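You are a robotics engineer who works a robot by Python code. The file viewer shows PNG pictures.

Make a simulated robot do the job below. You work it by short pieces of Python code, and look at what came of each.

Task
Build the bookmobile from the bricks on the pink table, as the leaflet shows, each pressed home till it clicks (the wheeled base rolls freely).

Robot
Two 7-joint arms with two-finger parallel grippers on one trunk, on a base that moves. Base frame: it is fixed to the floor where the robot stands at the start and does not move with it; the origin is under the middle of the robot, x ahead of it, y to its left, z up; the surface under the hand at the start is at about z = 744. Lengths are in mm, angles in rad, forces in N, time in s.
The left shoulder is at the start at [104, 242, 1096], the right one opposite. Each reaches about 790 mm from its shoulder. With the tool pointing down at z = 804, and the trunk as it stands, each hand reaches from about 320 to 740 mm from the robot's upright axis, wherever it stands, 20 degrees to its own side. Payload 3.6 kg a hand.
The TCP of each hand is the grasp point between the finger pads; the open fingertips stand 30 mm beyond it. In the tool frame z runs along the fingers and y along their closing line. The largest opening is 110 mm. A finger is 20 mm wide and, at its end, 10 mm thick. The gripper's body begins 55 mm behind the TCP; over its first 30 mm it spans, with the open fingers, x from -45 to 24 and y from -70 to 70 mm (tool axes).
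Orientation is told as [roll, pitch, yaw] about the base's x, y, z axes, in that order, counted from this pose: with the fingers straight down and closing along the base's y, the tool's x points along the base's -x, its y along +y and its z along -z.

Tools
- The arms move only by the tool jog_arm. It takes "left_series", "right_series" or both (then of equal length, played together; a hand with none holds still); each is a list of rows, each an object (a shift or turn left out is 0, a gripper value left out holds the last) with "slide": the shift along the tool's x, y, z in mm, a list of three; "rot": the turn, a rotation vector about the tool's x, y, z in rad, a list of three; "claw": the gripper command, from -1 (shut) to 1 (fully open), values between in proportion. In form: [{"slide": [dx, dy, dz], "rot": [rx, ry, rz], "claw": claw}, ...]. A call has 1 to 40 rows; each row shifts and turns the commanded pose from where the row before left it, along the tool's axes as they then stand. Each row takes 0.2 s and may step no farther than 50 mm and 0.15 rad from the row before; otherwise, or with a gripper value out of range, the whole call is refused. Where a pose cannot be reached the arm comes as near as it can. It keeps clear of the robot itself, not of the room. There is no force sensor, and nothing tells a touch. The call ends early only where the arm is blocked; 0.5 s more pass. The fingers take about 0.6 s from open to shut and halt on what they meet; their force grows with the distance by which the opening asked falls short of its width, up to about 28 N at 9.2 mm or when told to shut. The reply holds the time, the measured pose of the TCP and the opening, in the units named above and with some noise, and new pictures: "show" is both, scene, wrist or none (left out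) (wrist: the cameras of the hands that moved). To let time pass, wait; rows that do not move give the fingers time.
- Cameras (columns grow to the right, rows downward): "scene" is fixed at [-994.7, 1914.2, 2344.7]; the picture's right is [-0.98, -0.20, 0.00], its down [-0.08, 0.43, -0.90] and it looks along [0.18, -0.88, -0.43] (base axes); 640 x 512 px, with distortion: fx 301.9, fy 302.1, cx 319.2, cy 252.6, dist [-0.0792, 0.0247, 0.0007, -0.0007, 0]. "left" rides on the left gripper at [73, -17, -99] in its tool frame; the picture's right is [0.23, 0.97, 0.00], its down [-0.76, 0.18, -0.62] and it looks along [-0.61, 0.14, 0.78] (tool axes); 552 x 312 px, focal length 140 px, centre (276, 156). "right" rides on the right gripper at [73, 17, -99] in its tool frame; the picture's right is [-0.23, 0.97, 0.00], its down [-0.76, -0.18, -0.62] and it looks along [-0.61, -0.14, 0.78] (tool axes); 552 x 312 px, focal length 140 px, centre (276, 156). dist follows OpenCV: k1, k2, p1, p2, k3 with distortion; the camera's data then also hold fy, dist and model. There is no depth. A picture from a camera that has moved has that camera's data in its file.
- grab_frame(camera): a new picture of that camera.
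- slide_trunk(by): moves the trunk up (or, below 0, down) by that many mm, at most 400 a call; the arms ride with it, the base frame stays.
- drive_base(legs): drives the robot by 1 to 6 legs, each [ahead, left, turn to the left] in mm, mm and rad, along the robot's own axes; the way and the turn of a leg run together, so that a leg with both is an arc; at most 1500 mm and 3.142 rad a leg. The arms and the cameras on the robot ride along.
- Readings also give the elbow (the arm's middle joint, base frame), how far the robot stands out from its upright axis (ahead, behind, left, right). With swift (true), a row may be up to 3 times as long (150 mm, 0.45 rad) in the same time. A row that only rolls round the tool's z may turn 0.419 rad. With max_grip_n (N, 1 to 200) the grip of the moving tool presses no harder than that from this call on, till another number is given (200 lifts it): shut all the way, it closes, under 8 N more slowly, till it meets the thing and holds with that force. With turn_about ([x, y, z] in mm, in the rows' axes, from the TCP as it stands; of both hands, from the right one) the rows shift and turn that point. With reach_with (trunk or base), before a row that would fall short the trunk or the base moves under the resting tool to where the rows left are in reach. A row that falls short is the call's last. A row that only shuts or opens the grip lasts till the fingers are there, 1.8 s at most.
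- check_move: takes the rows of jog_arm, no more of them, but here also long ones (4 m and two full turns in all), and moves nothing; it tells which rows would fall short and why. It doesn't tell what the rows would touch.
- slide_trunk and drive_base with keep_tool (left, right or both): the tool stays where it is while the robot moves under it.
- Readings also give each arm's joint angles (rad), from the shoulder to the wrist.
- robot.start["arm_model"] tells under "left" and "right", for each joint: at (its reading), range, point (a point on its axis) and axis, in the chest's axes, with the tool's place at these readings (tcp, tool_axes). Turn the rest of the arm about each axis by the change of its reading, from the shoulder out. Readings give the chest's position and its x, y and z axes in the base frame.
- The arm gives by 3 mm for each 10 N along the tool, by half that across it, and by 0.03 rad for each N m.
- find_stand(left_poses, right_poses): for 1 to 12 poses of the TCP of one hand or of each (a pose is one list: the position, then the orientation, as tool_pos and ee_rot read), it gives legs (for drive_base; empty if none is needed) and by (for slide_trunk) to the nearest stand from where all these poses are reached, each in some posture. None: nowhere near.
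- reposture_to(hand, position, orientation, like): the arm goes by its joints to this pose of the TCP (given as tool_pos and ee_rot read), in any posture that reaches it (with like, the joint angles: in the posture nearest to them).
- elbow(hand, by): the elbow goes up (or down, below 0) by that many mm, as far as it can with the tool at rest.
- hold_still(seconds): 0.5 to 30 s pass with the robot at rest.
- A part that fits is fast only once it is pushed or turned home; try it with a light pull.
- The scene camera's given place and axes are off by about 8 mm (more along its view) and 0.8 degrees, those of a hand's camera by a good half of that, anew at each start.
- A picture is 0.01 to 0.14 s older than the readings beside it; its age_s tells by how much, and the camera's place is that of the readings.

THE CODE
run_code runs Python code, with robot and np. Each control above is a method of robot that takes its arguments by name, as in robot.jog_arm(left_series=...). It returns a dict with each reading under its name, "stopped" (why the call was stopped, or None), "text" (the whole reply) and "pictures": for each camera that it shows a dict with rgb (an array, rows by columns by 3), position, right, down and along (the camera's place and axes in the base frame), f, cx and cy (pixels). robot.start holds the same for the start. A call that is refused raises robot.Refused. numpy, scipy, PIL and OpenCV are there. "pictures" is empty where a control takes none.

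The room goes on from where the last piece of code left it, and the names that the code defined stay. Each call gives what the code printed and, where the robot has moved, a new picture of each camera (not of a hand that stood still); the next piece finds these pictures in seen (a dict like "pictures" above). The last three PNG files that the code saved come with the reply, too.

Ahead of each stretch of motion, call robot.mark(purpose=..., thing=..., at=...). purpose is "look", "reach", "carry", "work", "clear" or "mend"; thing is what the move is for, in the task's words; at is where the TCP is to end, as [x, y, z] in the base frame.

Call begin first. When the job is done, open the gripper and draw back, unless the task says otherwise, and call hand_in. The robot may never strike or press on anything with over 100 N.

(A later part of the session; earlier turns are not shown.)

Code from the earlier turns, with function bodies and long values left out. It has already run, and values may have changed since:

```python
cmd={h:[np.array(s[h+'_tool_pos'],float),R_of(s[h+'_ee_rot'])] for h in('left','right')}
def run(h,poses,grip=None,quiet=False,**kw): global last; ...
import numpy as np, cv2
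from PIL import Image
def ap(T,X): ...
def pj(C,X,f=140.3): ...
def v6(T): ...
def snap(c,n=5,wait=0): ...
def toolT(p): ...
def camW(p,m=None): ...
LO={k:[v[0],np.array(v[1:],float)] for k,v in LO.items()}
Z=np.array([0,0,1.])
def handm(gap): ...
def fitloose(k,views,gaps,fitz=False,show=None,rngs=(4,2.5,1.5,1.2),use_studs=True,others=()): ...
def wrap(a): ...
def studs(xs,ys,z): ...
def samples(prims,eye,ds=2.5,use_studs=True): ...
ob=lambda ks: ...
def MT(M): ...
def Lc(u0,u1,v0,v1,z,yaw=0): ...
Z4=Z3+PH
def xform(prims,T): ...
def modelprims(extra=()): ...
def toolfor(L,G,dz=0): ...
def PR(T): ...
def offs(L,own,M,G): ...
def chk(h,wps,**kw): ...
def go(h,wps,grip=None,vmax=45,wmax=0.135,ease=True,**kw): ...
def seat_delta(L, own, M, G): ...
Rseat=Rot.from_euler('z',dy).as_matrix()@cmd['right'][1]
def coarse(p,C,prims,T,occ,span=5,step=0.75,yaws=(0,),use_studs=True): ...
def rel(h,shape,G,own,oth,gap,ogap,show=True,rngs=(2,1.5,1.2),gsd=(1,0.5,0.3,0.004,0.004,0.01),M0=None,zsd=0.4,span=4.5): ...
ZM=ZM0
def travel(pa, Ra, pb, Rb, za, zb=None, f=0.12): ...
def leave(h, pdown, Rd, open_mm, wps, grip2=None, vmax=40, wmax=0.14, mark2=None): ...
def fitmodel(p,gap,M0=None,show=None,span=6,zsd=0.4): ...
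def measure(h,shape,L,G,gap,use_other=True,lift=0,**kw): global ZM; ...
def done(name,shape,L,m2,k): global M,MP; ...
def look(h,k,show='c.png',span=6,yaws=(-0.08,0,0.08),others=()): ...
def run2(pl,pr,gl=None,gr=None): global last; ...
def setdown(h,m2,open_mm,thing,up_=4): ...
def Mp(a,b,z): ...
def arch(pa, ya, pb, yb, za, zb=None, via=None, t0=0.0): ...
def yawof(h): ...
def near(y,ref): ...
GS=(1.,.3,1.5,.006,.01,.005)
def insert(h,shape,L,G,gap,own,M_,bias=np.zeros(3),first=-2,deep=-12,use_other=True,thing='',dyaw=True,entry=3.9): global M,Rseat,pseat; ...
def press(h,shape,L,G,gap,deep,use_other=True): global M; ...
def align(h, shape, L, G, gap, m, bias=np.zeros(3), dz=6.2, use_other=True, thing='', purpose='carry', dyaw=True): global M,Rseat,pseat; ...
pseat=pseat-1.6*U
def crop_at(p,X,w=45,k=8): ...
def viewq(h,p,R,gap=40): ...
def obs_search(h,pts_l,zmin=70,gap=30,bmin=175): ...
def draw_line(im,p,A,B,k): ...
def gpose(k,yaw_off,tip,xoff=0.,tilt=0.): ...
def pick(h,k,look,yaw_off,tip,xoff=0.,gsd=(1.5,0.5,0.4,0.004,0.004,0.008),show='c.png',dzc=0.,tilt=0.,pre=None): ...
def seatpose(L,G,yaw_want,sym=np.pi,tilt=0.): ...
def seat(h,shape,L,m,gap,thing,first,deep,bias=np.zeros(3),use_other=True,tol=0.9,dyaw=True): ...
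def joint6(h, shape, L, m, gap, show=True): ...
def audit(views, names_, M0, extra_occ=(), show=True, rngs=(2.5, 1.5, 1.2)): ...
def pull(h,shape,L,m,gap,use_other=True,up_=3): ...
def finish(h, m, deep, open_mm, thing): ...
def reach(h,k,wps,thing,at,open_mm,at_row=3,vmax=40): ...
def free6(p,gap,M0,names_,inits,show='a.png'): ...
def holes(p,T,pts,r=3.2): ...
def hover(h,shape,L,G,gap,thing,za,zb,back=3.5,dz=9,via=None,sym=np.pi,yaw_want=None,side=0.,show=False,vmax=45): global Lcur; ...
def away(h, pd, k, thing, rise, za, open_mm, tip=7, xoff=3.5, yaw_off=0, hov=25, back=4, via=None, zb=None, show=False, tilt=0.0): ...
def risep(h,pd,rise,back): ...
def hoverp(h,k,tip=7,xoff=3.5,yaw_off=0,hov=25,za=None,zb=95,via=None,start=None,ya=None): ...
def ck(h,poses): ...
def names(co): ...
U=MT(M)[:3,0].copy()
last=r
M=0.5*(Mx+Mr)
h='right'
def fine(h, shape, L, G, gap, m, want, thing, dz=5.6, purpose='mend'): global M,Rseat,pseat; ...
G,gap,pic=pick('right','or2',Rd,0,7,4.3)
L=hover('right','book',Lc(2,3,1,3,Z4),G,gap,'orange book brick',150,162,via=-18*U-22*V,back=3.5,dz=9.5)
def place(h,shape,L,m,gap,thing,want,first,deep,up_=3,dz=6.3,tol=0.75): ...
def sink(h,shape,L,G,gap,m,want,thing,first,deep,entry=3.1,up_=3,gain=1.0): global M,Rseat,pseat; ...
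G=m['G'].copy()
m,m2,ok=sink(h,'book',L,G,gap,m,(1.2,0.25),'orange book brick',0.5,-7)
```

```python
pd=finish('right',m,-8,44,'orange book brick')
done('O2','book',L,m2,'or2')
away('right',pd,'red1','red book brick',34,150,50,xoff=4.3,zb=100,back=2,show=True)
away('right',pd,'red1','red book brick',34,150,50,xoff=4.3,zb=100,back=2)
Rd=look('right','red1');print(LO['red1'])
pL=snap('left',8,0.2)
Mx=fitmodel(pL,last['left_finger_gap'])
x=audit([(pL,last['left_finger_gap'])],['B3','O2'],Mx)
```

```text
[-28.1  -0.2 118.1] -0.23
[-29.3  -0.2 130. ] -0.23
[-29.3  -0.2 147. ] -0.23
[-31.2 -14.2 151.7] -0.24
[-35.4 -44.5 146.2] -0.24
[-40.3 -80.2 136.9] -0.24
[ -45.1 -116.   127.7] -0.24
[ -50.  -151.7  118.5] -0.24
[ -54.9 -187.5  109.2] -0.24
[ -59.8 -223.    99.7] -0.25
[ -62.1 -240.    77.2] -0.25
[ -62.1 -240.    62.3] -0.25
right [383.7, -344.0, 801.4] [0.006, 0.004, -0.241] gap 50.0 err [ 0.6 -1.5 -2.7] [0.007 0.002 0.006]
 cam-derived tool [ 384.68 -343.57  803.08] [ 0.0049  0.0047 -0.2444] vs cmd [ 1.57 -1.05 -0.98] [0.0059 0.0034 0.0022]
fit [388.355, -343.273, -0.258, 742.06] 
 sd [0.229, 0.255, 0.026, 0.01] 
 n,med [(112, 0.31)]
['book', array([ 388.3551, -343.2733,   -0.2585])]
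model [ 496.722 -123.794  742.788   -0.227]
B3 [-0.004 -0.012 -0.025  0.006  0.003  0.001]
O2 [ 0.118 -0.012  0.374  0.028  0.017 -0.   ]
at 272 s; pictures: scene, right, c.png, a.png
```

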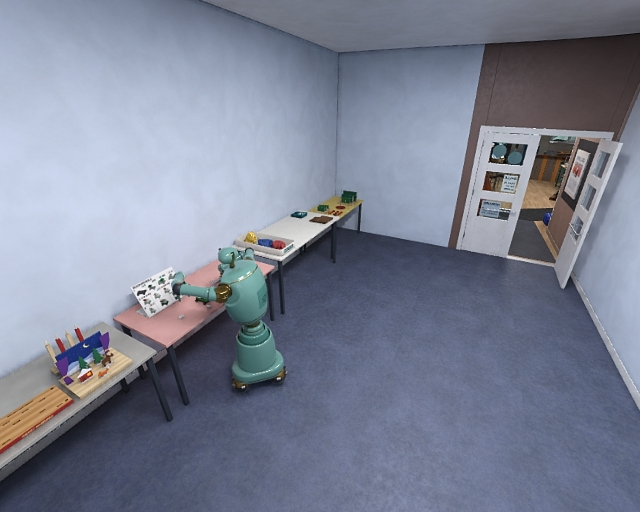

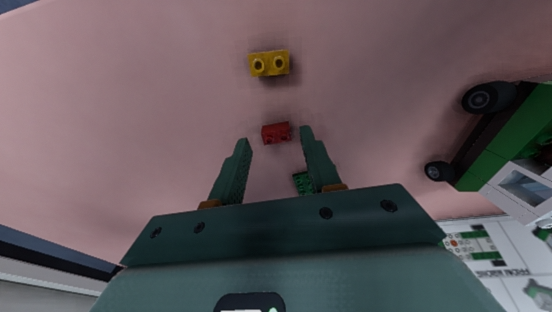

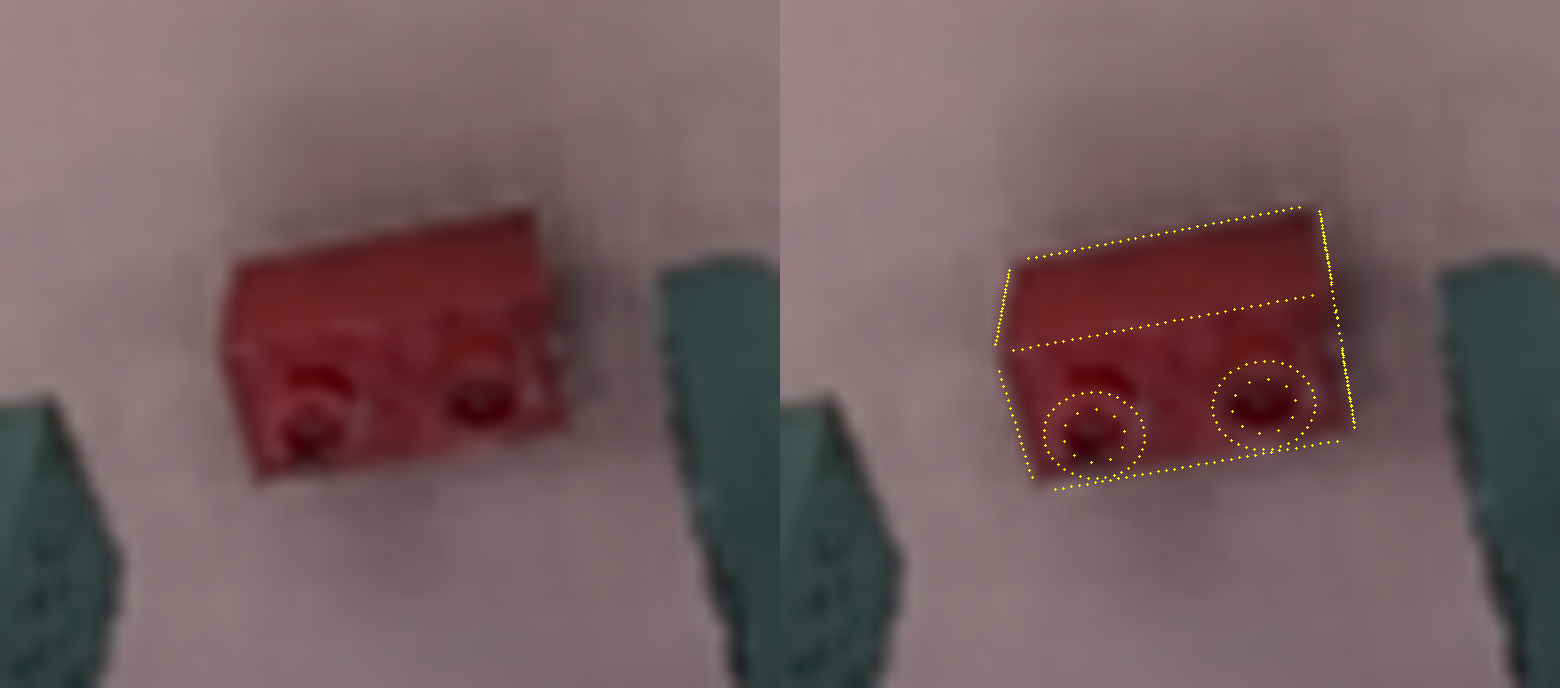

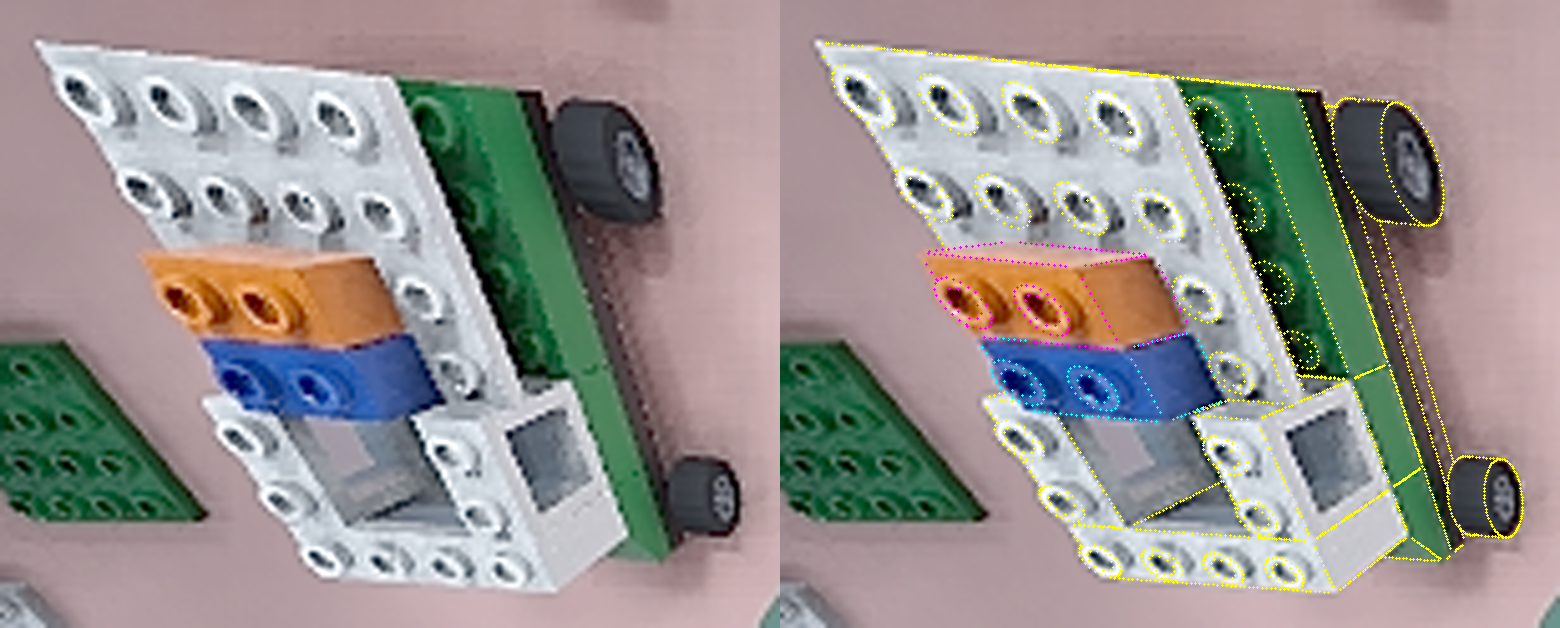

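```python
pL=snap('left',16,0.2)
Mx=fitmodel(pL,last['left_finger_gap']);T=MT(Mx);C=camW(pL)
def holechk(p,T,pts,ch=1):
    q=dict(p);q['rgb']=np.repeat(p['rgb'].astype(float).mean(2,keepdims=True),3,2)
    uv=holes(q,T,pts);C=camW(p)
    for X,u in zip(pts,uv):
        u0=pj(C,ap(T,np.array(X,float)))[0];J=np.c_[pj(C,ap(T,np.array(X)+[1.,0,0]))[0]-u0,pj(C,ap(T,np.array(X)+[0,0,1.]))[0]-u0]
        print(X,(u-u0).round(2),'du,dz',np.linalg.solve(J,u-u0).round(2))
holechk(pL,T,[[u,v,z] for u,v,z in [(-8,8,100.5),(-8,-8,100.5),(-24,8,100.5),(-24,-8,100.5),(-40,8,81.3),(-40,-8,81.3),(-56,8,81.3),(-56,-8,81.3),(-24,24,81.3),(-8,24,81.3),(8,24,94.1),(8,-24,94.1),(40,8,94.1)]])
uv=pj(C,ap(T,np.array([-16,8,90.])))[0];u,v=uv.astype(int)
im=Image.fromarray(pL['rgb'][v-24:v+24,u-32:u+32]).resize((64*16,48*16),Image.BICUBIC)
from PIL import ImageDraw
im2=im.copy();d=ImageDraw.Draw(im2)
for a_,b_ in [((-32,16,96),(0,16,96)),((-32,-16,96),(0,-16,96)),((-32,16,76.8),(0,16,76.8)),((-32,16,76.8),(-32,16,96)),((-32,-16,96),(-32,16,96))]:
    P=[(pj(C,ap(T,np.array(q_,float)*[1,0.99,1]))[0]-[u-32,v-24])*16 for q_ in (a_,b_)];d.line([tuple(P[0]),tuple(P[1])],fill=(0,255,0))
Image.fromarray(np.vstack([np.array(im),np.array(im2)])).save('c.png')
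```

```text
model [ 496.721 -123.796  742.787   -0.227]
[-8, 8, 100.5] [-0.86 -0.42] du,dz [-0.62  0.67]
[-8, -8, 100.5] [-0.02 -0.14] du,dz [-0.14 -0.07]
[-24, 8, 100.5] [-1.36 -0.14] du,dz [-0.34  1.3 ]
[-24, -8, 100.5] [-1.13 -0.29] du,dz [-0.41  0.87]
[-40, 8, 81.3] [-0.75 -0.49] du,dz [-0.48  0.58]
[-40, -8, 81.3] [-0.89 -0.6 ] du,dz [-0.57  0.59]
[-56, 8, 81.3] [-0.61 -0.78] du,dz [-0.62  0.23]
[-56, -8, 81.3] [-1.1  -0.86] du,dz [-0.66  0.6 ]
[-24, 24, 81.3] [-0.25 -0.13] du,dz [-0.17  0.26]
[-8, 24, 81.3] [-1.91  0.31] du,dz [-0.34  2.99]
[8, 24, 94.1] [-1.73  0.68] du,dz [-0.11  2.82]
[8, -24, 94.1] [-0.67  0.01] du,dz [-0.21  0.7 ]
[40, 8, 94.1] [-0.31 -0.3 ] du,dz [-0.56  0.2 ]
at 272 s; pictures: c.png
```

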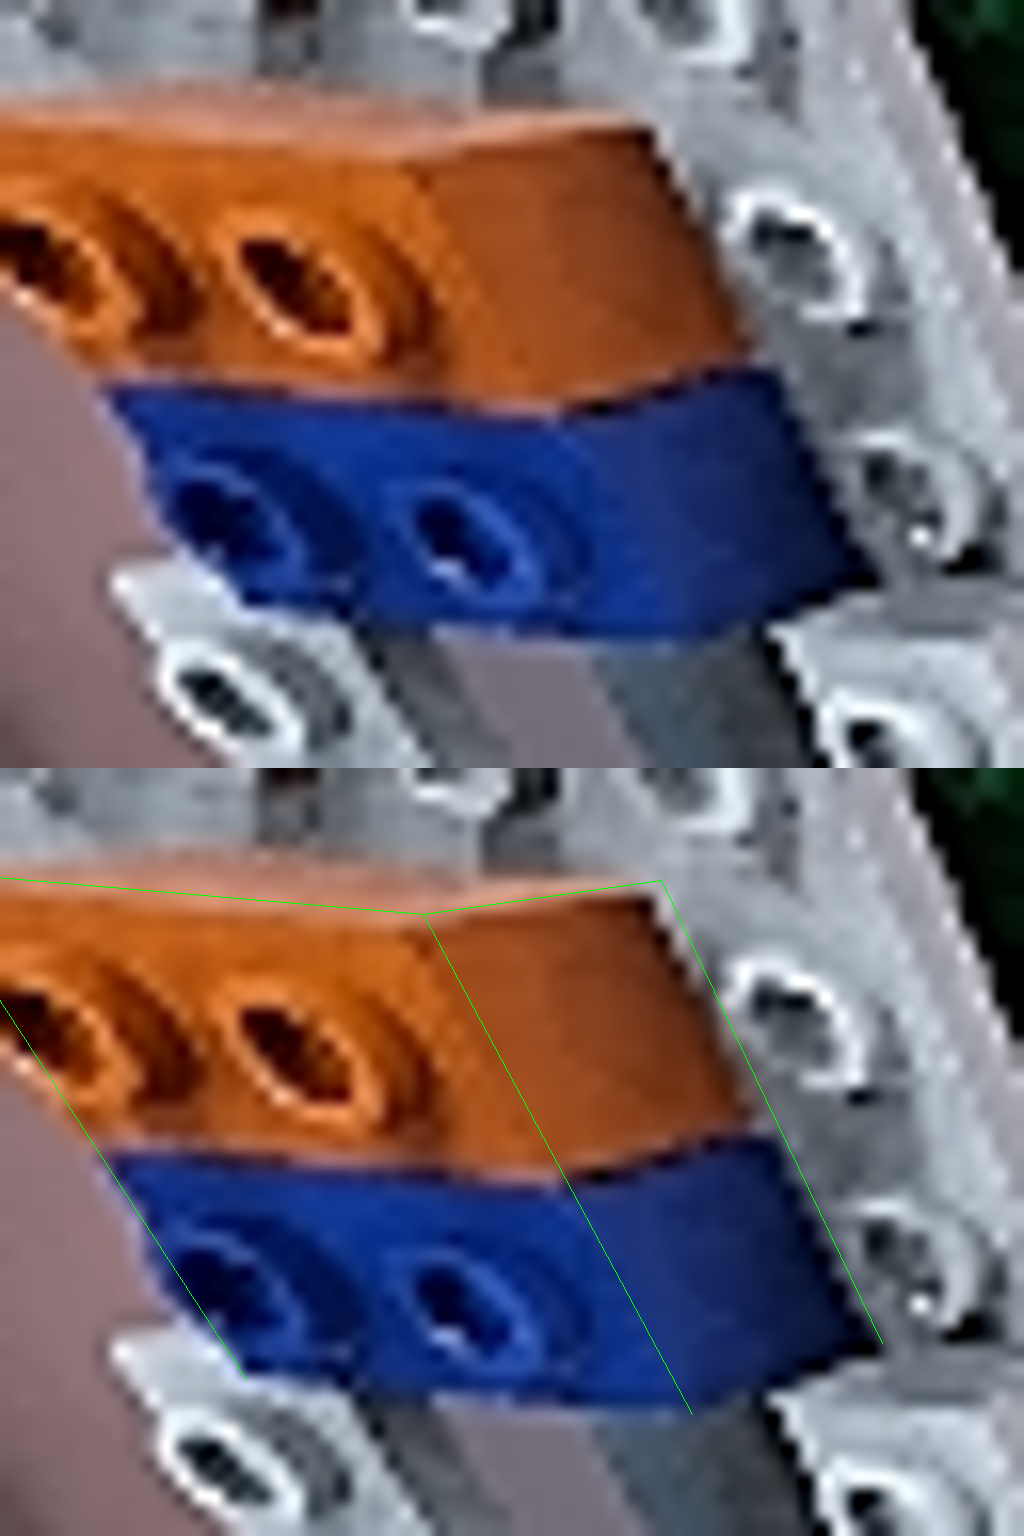

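```python
M=Mx.copy();M[2]=ZM
G,gap,pic=pick('right','red1',Rd,0,7.5,4.3,dzc=0.5)
print(gap,v6(G));G[1,3]=-0.5
L=hover('right','book',Lc(1,2,1,3,Z4),G,gap,'red book brick',120,152,via=-4*U,back=3.0,dz=9.5,show=True)
L=hover('right','book',Lc(1,2,1,3,Z4),G,gap,'red book brick',120,152,via=-4*U,back=3.0,dz=9.5)
m=measure('right','book',L,G,gap,gsd=(.7,.2,.5,.004,.006,.004))
```

```text
right [383.2, -342.2, 779.2] [0.005, 0.007, -0.253] gap 31.0 err [ 0.2 -0.8 -0.9] [0.007 0.006 0.005]
 cam-derived tool [ 384.68 -342.28  779.11] [ 0.0061  0.0081 -0.2535] vs cmd [ 1.66 -0.89 -0.95] [0.0079 0.0063 0.0049]
fit [-0.197, 0.017, 0.06, 0.0, -0.0, -0.001] 
 sd [0.302, 0.404, 0.388, 0.004, 0.004, 0.008] 
 n,med [(71, 0.26)]
in hand [-4.4  -0.53 37.08]
31.0 [-4.4013 -0.5342 37.0796  0.001   3.1375  0.0049]
[ -61.9 -237.6   54.1] -0.26
[ -61.9 -237.6   87.7] -0.26
[ -61.9 -221.7  118.8] -0.26
[ -61.4 -183.1  126. ] -0.25
[ -60.  -144.   132.2] -0.25
[ -57.7 -105.   138.4] -0.24
[-54.6 -66.1 144.6] -0.24
[-51.3 -33.  149.8] -0.23
[-50.6 -26.8 150.8] -0.23
[-49.2 -13.8 149.8] -0.23
[-47.7  -2.3 142.1] -0.23
[-47.4   0.5 129.7] -0.23
[-47.4   0.5 123.4] -0.23
right [450.5, -111.4, 864.0] [0.005, 0.003, -0.227] gap 31.1 err [-0.1  1.3 -1.2] [0.006 0.002 0.   ]
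 cam-derived tool [ 451.94 -110.98  865.39] [ 0.0043  0.0033 -0.228 ] vs cmd [1.3  1.68 0.21] [ 0.0049  0.0023 -0.0009]
dG [-0.21   0.017 -0.032  0.    -0.    -0.   ] dM [2.201 2.561 0.53  0.001] other [ 2.112  2.265 -0.936 -0.002 -0.     0.   ]
brick vs seat: xyz [-3.6  -0.84  9.19] rot [ 0.0008 -0.001  -0.0016]
at 276 s; pictures: scene, right, c.png, a.png, b.png
```

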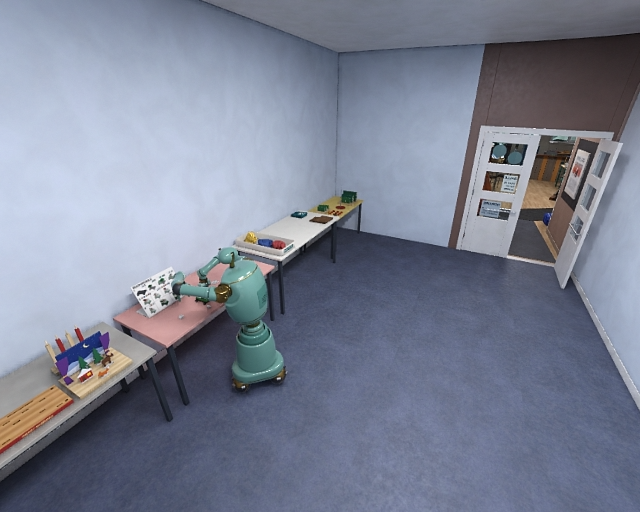

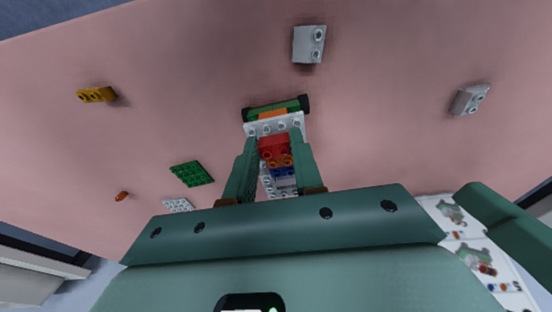

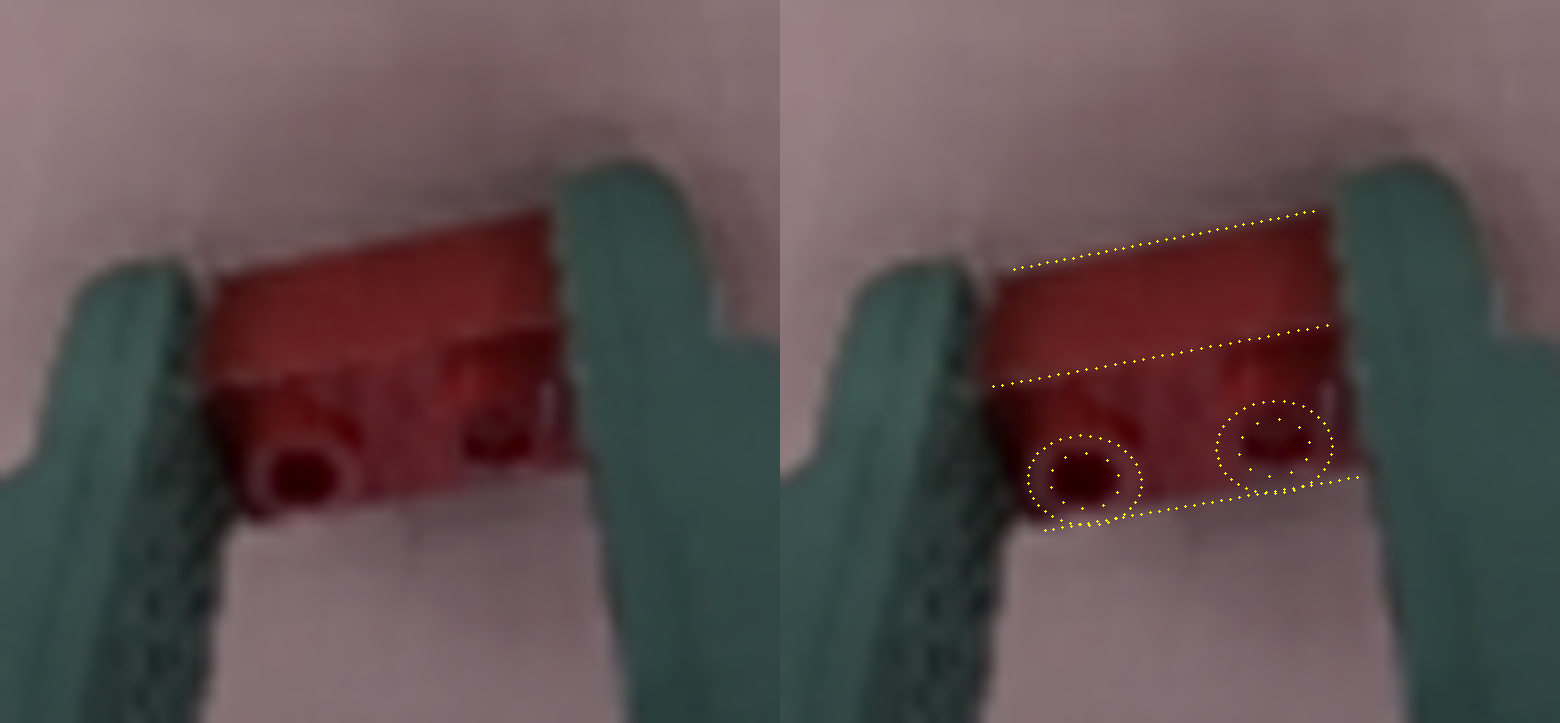

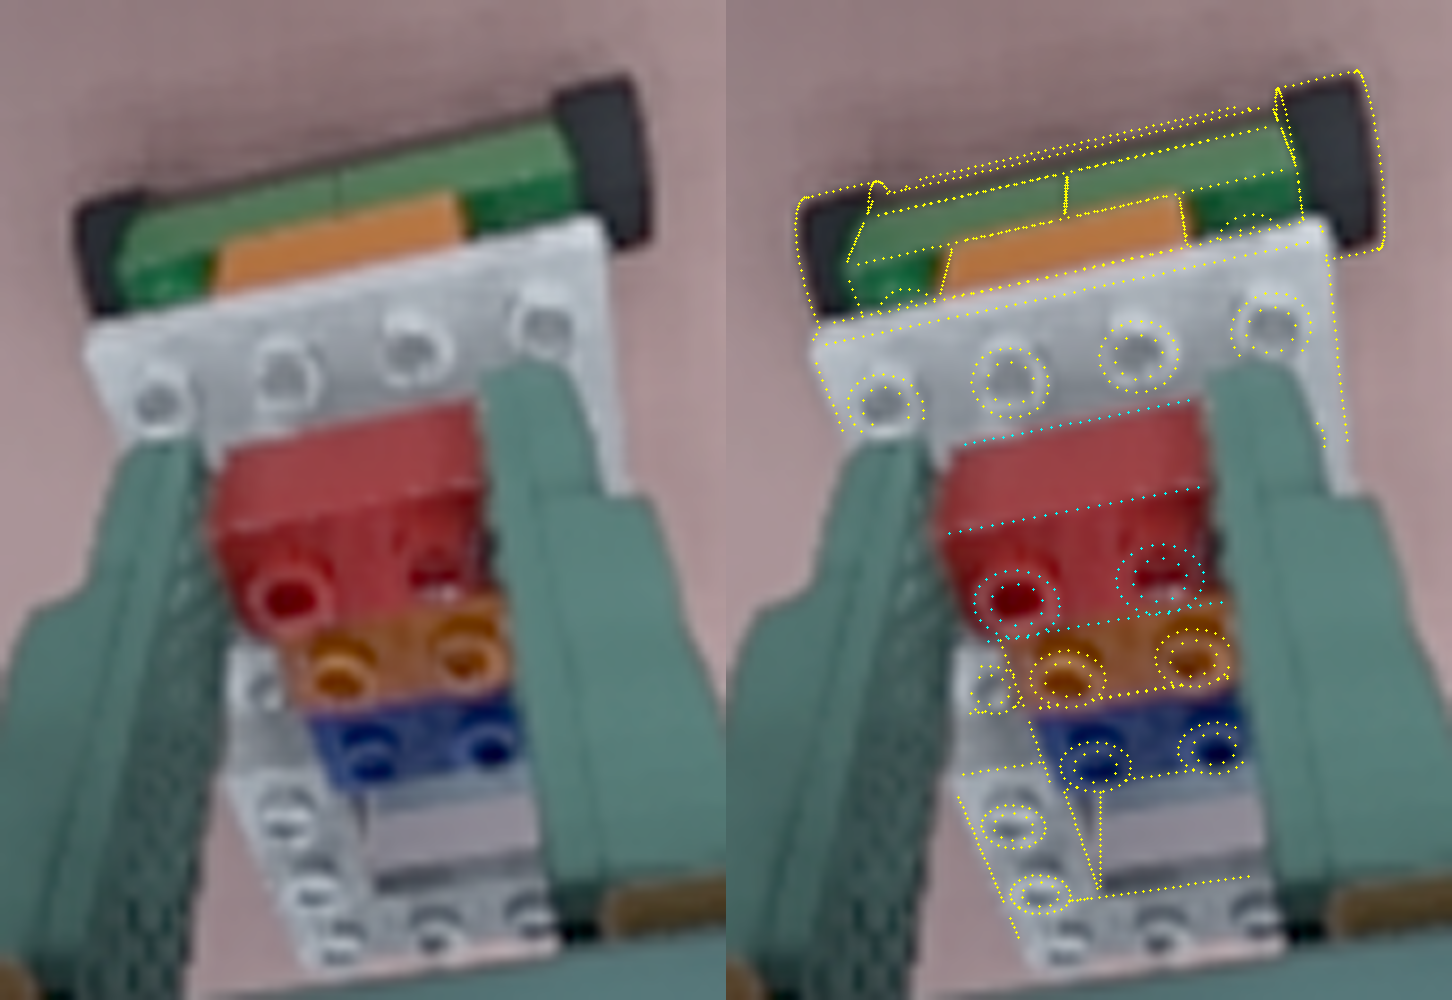

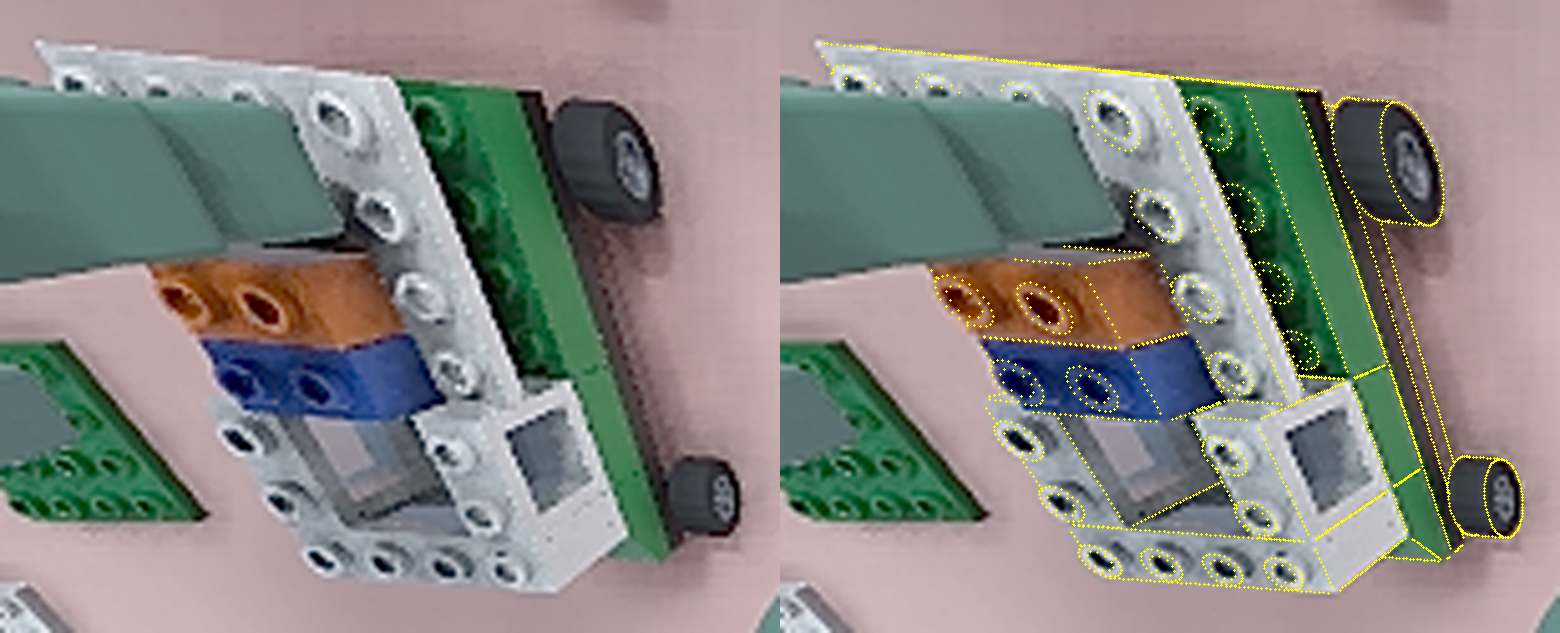

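```python
Um=MT(m['M'])[:3,0];Vm=MT(m['M'])[:3,1]
def mshift(p0,p1,gap):
    # how far the model moved, seen from the resting camera (its pose reading held fixed)
    q=dict(p1)
    for k in('position','right','down','along'): q[k]=p0[k]
    oc=[(handm(gap),toolT(p0))]
    import io,contextlib
    with contextlib.redirect_stdout(io.StringIO()):
        A=fitmodel(p0,gap);B=fitmodel(q,gap)
    d=MT(A)[:2,:2].T@(B-A)[:2];print('model moved',d.round(2),round(B[3]-A[3],4));return d
o0=m['oth']
m=align(h,'book',L,m['G'],gap,m,bias=1.5*Um+0.1*Vm,dz=6.3,thing='red book brick');G=m['G']
mshift(o0,m['oth'],last['left_finger_gap'])
```

```text
cam-derived tool [ 455.95 -112.05  862.66] [ 0.0041  0.0065 -0.218 ] vs cmd [0.13 0.84 0.37] [0.0054 0.0055 0.0076]
dG [-0.006  0.023  0.054  0.    -0.    -0.001] dM [-0.8   -0.51   0.181  0.001] other [ 1.057  1.797 -1.228 -0.001 -0.     0.002]
brick vs seat: xyz [ 1.11 -0.24  6.74] rot [0.0004 0.0021 0.0084]
model moved [ 0.18 -0.07] -0.0012
at 277 s; pictures: scene, right, a.png, b.png
```

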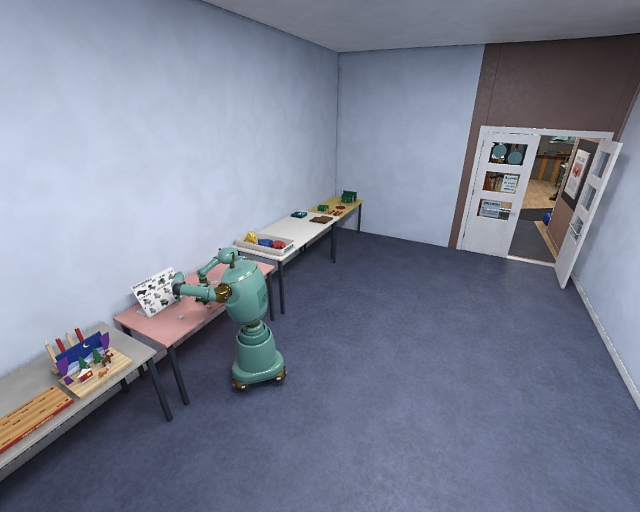

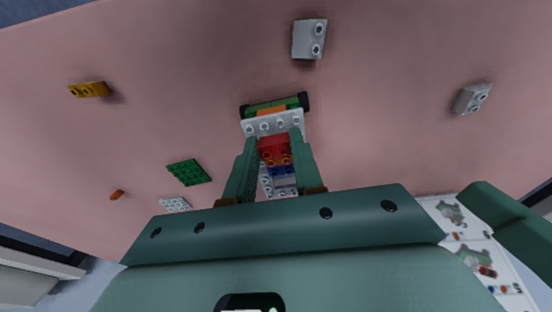

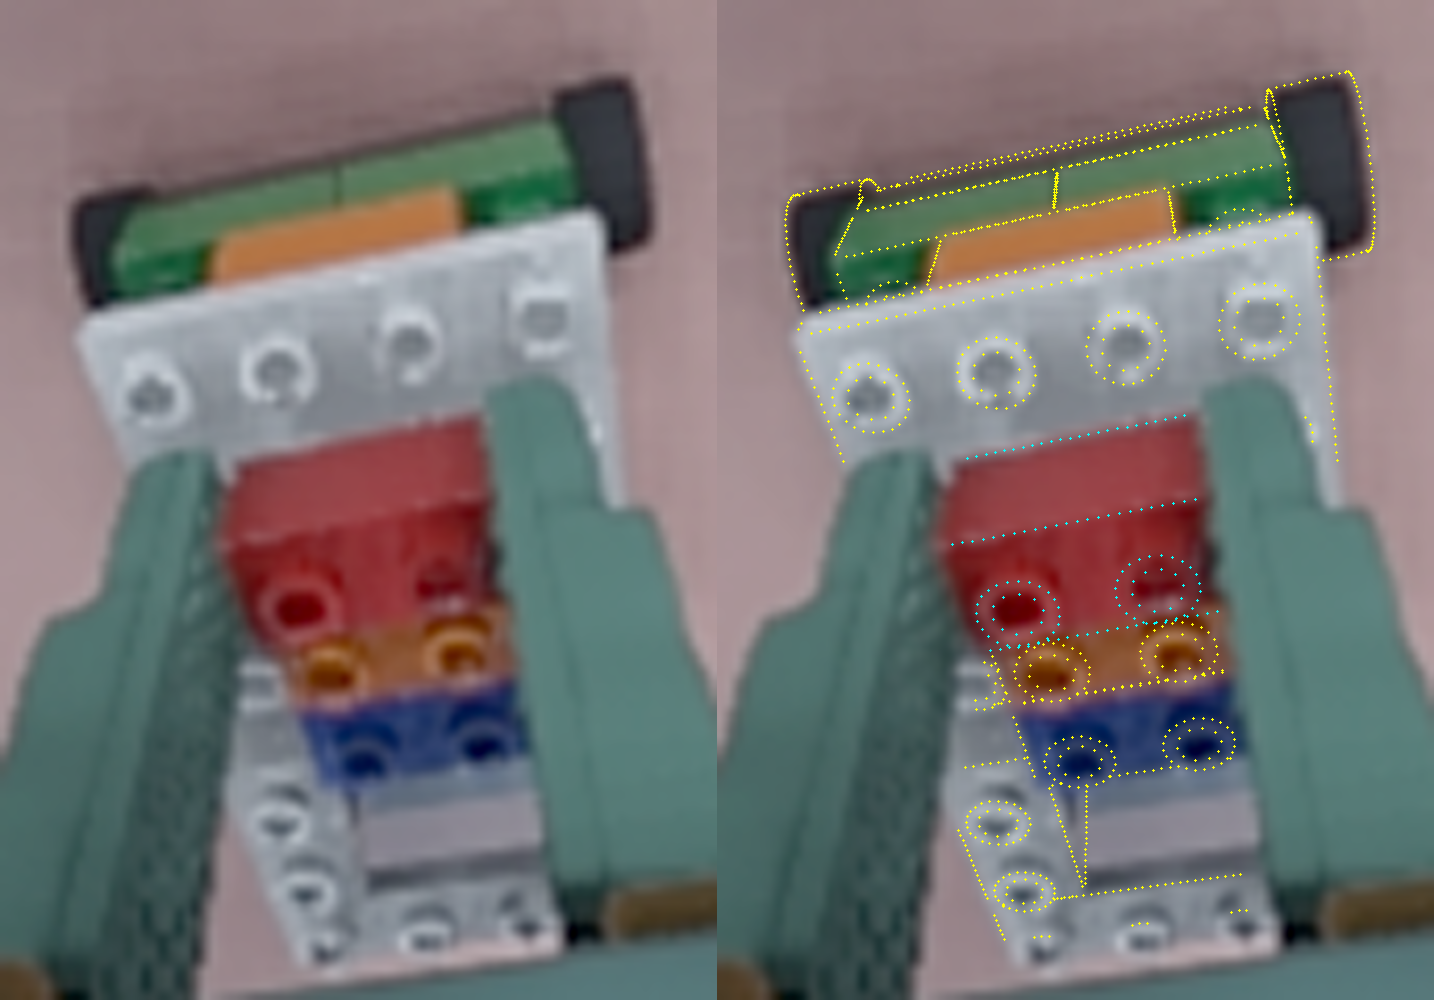

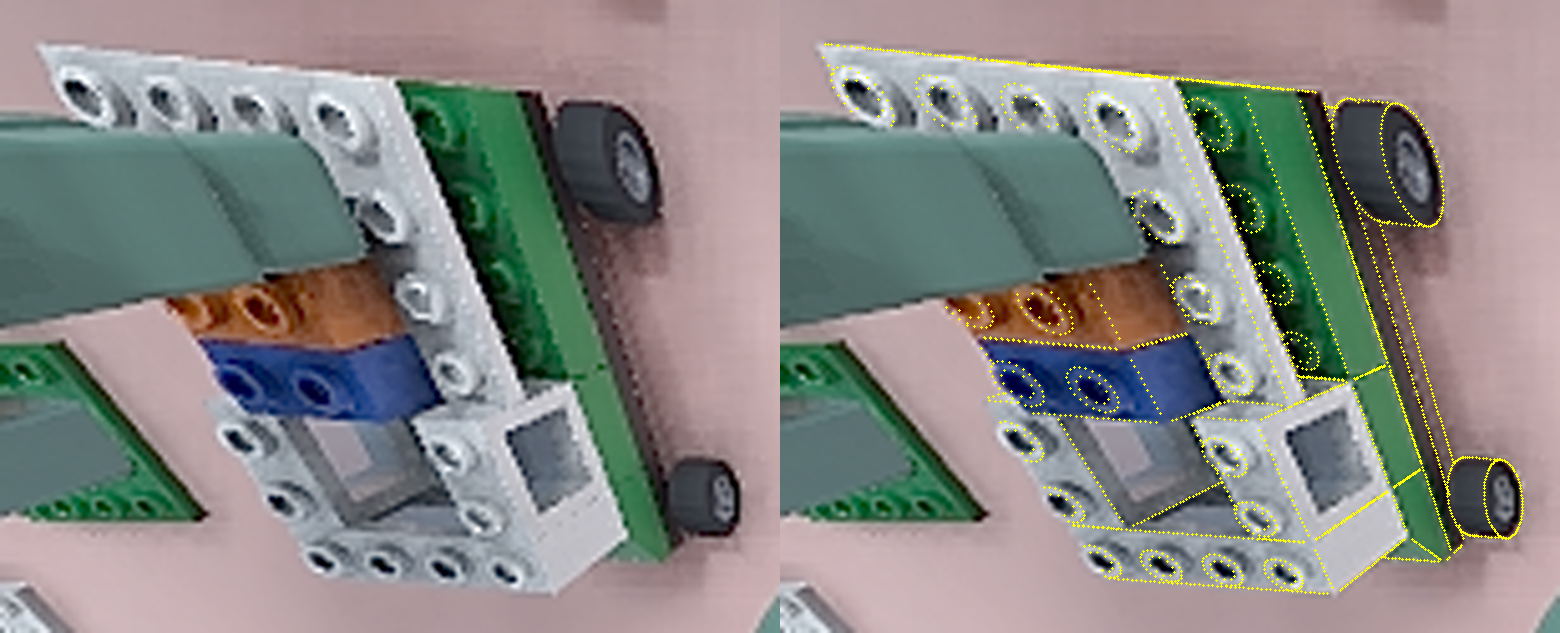

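```python
m,m2,ok=sink(h,'book',L,G,gap,m,(1.1,0.1),'red book brick',0.5,-8)
```

```text
cam-derived tool [ 457.   -112.85  857.82] [ 0.0043  0.0029 -0.2215] vs cmd [ 1.1  -0.33  1.77] [0.0048 0.0018 0.0041]
dG [-0.163  0.     0.352  0.    -0.    -0.001] dM [ 1.242 -1.01  -0.024  0.002] other [ 1.502  1.298 -1.212 -0.001  0.     0.   ]
brick vs seat: xyz [ 1.17 -0.02  1.77] rot [ 0.0001 -0.0019  0.0038]
force 5.9
 cam-derived tool [ 456.43 -112.21  855.71] [ 0.0083 -0.0006 -0.2211] vs cmd [0.54 0.31 8.16] [ 0.0079 -0.0024  0.0044]
dG [-0.067  0.007  0.072  0.     0.    -0.   ] dM [-0.313  0.709  0.233  0.   ] other [ 1.195  1.199 -1.006 -0.001  0.002 -0.002]
brick vs seat: xyz [ 0.97  0.03 -0.3 ] rot [ 0.0045 -0.005   0.0032]
force 27.2
 cam-derived tool [ 456.65 -112.35  857.62] [ 0.0036  0.0044 -0.2211] vs cmd [ 0.75  0.17 -0.93] [0.0045 0.0035 0.0045]
dG [-0.059  0.004  0.107  0.     0.    -0.   ] dM [-0.466  0.16   0.197  0.007] other [ 0.004  1.584 -0.434 -0.    -0.009 -0.001]
brick vs seat: xyz [ 1.5   0.   -0.51] rot [-0.0001  0.0001 -0.0041]
model [ 0.017 -0.383 -1.024 -0.007  0.016 -0.005] joint [ 0.018  0.003  1.44   0.    -0.005 -0.   ] other [-0.034  1.193 -1.538 -0.002  0.003 -0.005]
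pull: hand rose by 1.91 model by 2.06 CHECK
at 280 s; pictures: scene, right, a.png, b.png
```

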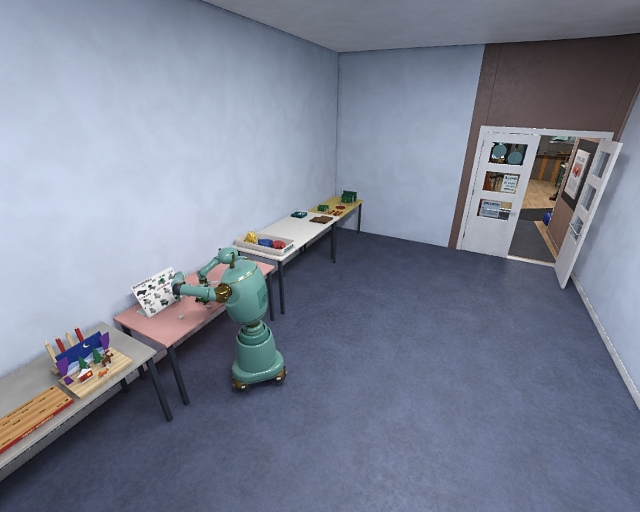

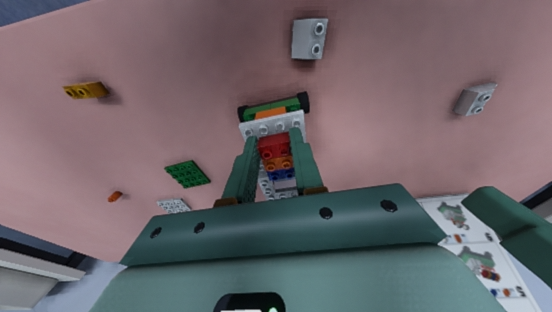

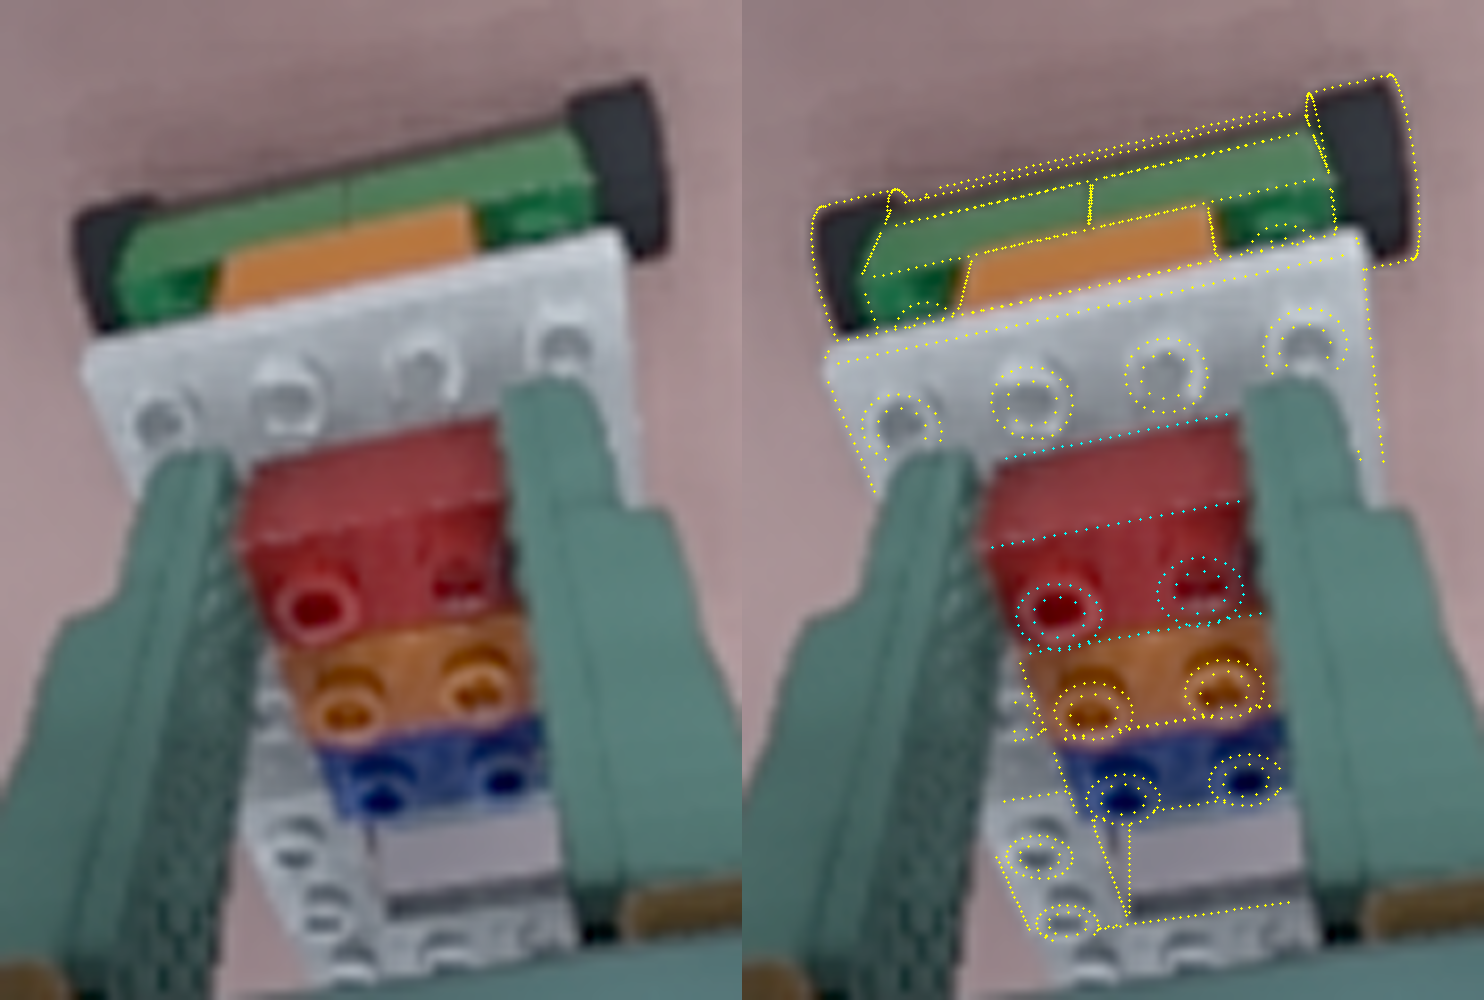

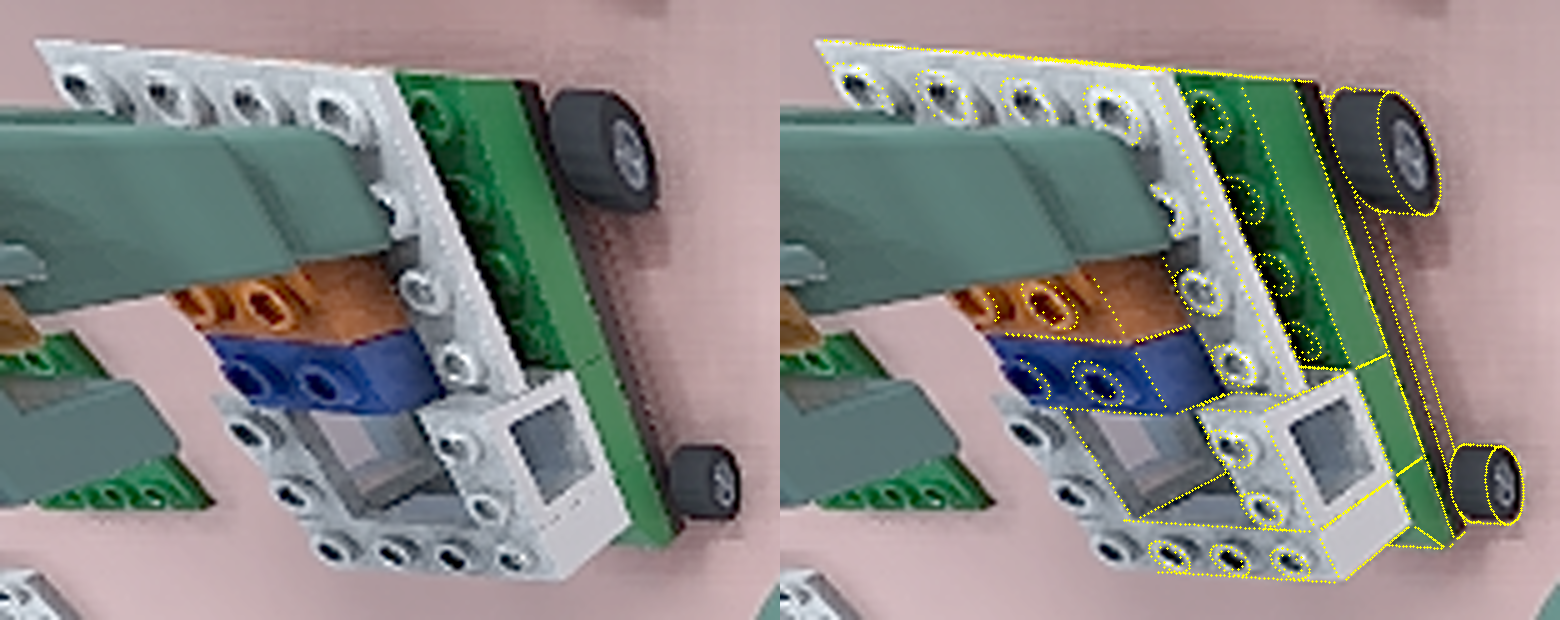

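```python
pd=finish('right',m,-8,44,'red book brick')
done('R1','book',L,m2,'red1')
away('right',pd,'ye1','yellow book brick',34,148,50,xoff=4.3,zb=88,back=2,via=np.array([10,0,0.]),show=True)
away('right',pd,'ye1','yellow book brick',34,148,50,xoff=4.3,zb=88,back=2,via=np.array([10,0,0.]))
Rd=look('right','ye1');print(LO['ye1'])
pL=snap('left',12,0.2)
Mx=fitmodel(pL,last['left_finger_gap'])
x=audit([(pL,last['left_finger_gap'])],['B3','O2','R1'],Mx)
holechk(pL,MT(Mx),[[u,v,100.5] for u in(-8,-24,-40) for v in(8,-8)])
```

```text
[-44.5   0.  118.6] -0.23
[-45.7   0.  130.5] -0.23
[-45.7   0.  147.5] -0.23
[-48.7 -13.4 152.5] -0.24
[-56.  -41.9 144.7] -0.26
[-65.9 -75.2 133.4] -0.28
[ -77.3 -108.1  122.4] -0.3
[ -90.  -140.6  111.6] -0.32
[-103.9 -172.7  101. ] -0.35
[-118.9 -204.4   90.7] -0.37
[-131.3 -228.9   76.6] -0.38
[-131.5 -229.3   62.3] -0.38
right [319.5, -319.2, 805.1] [0.003, 0.001, -0.377] gap 50.0 err [-1.6 -1.4  1. ] [ 0.003 -0.     0.007]
 cam-derived tool [ 321.62 -317.56  803.23] [ 0.0028 -0.0011 -0.377 ] vs cmd [ 0.54  0.23 -0.83] [ 0.0022 -0.0021  0.0067]
fit [325.897, -317.853, -0.378, 742.06] 
 sd [0.247, 0.229, 0.025, 0.01] 
 n,med [(119, 0.26)]
['book', array([ 325.8968, -317.8528,   -0.3776])]
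model [ 499.46  -124.46   742.762   -0.219]
B3 [ 0.012 -0.004  0.087  0.001  0.009  0.   ]
O2 [ 0.023 -0.032  0.677  0.02   0.015 -0.   ]
R1 [ 0.154 -0.001  0.242  0.001  0.021  0.001]
[-8, 8, 100.5] [-0.41  0.06] du,dz [-0.06  0.48]
[-8, -8, 100.5] [-0.31 -0.15] du,dz [-0.21  0.21]
[-24, 8, 100.5] [-1.46 -0.07] du,dz [-0.3   1.45]
[-24, -8, 100.5] [-1.26 -0.2 ] du,dz [-0.35  1.06]
[-40, 8, 100.5] [ 0.15 -0.11] du,dz [-0.08 -0.21]
[-40, -8, 100.5] [-0.26 -0.26] du,dz [-0.22  0.08]
at 285 s; pictures: scene, right, c.png, a.png
```

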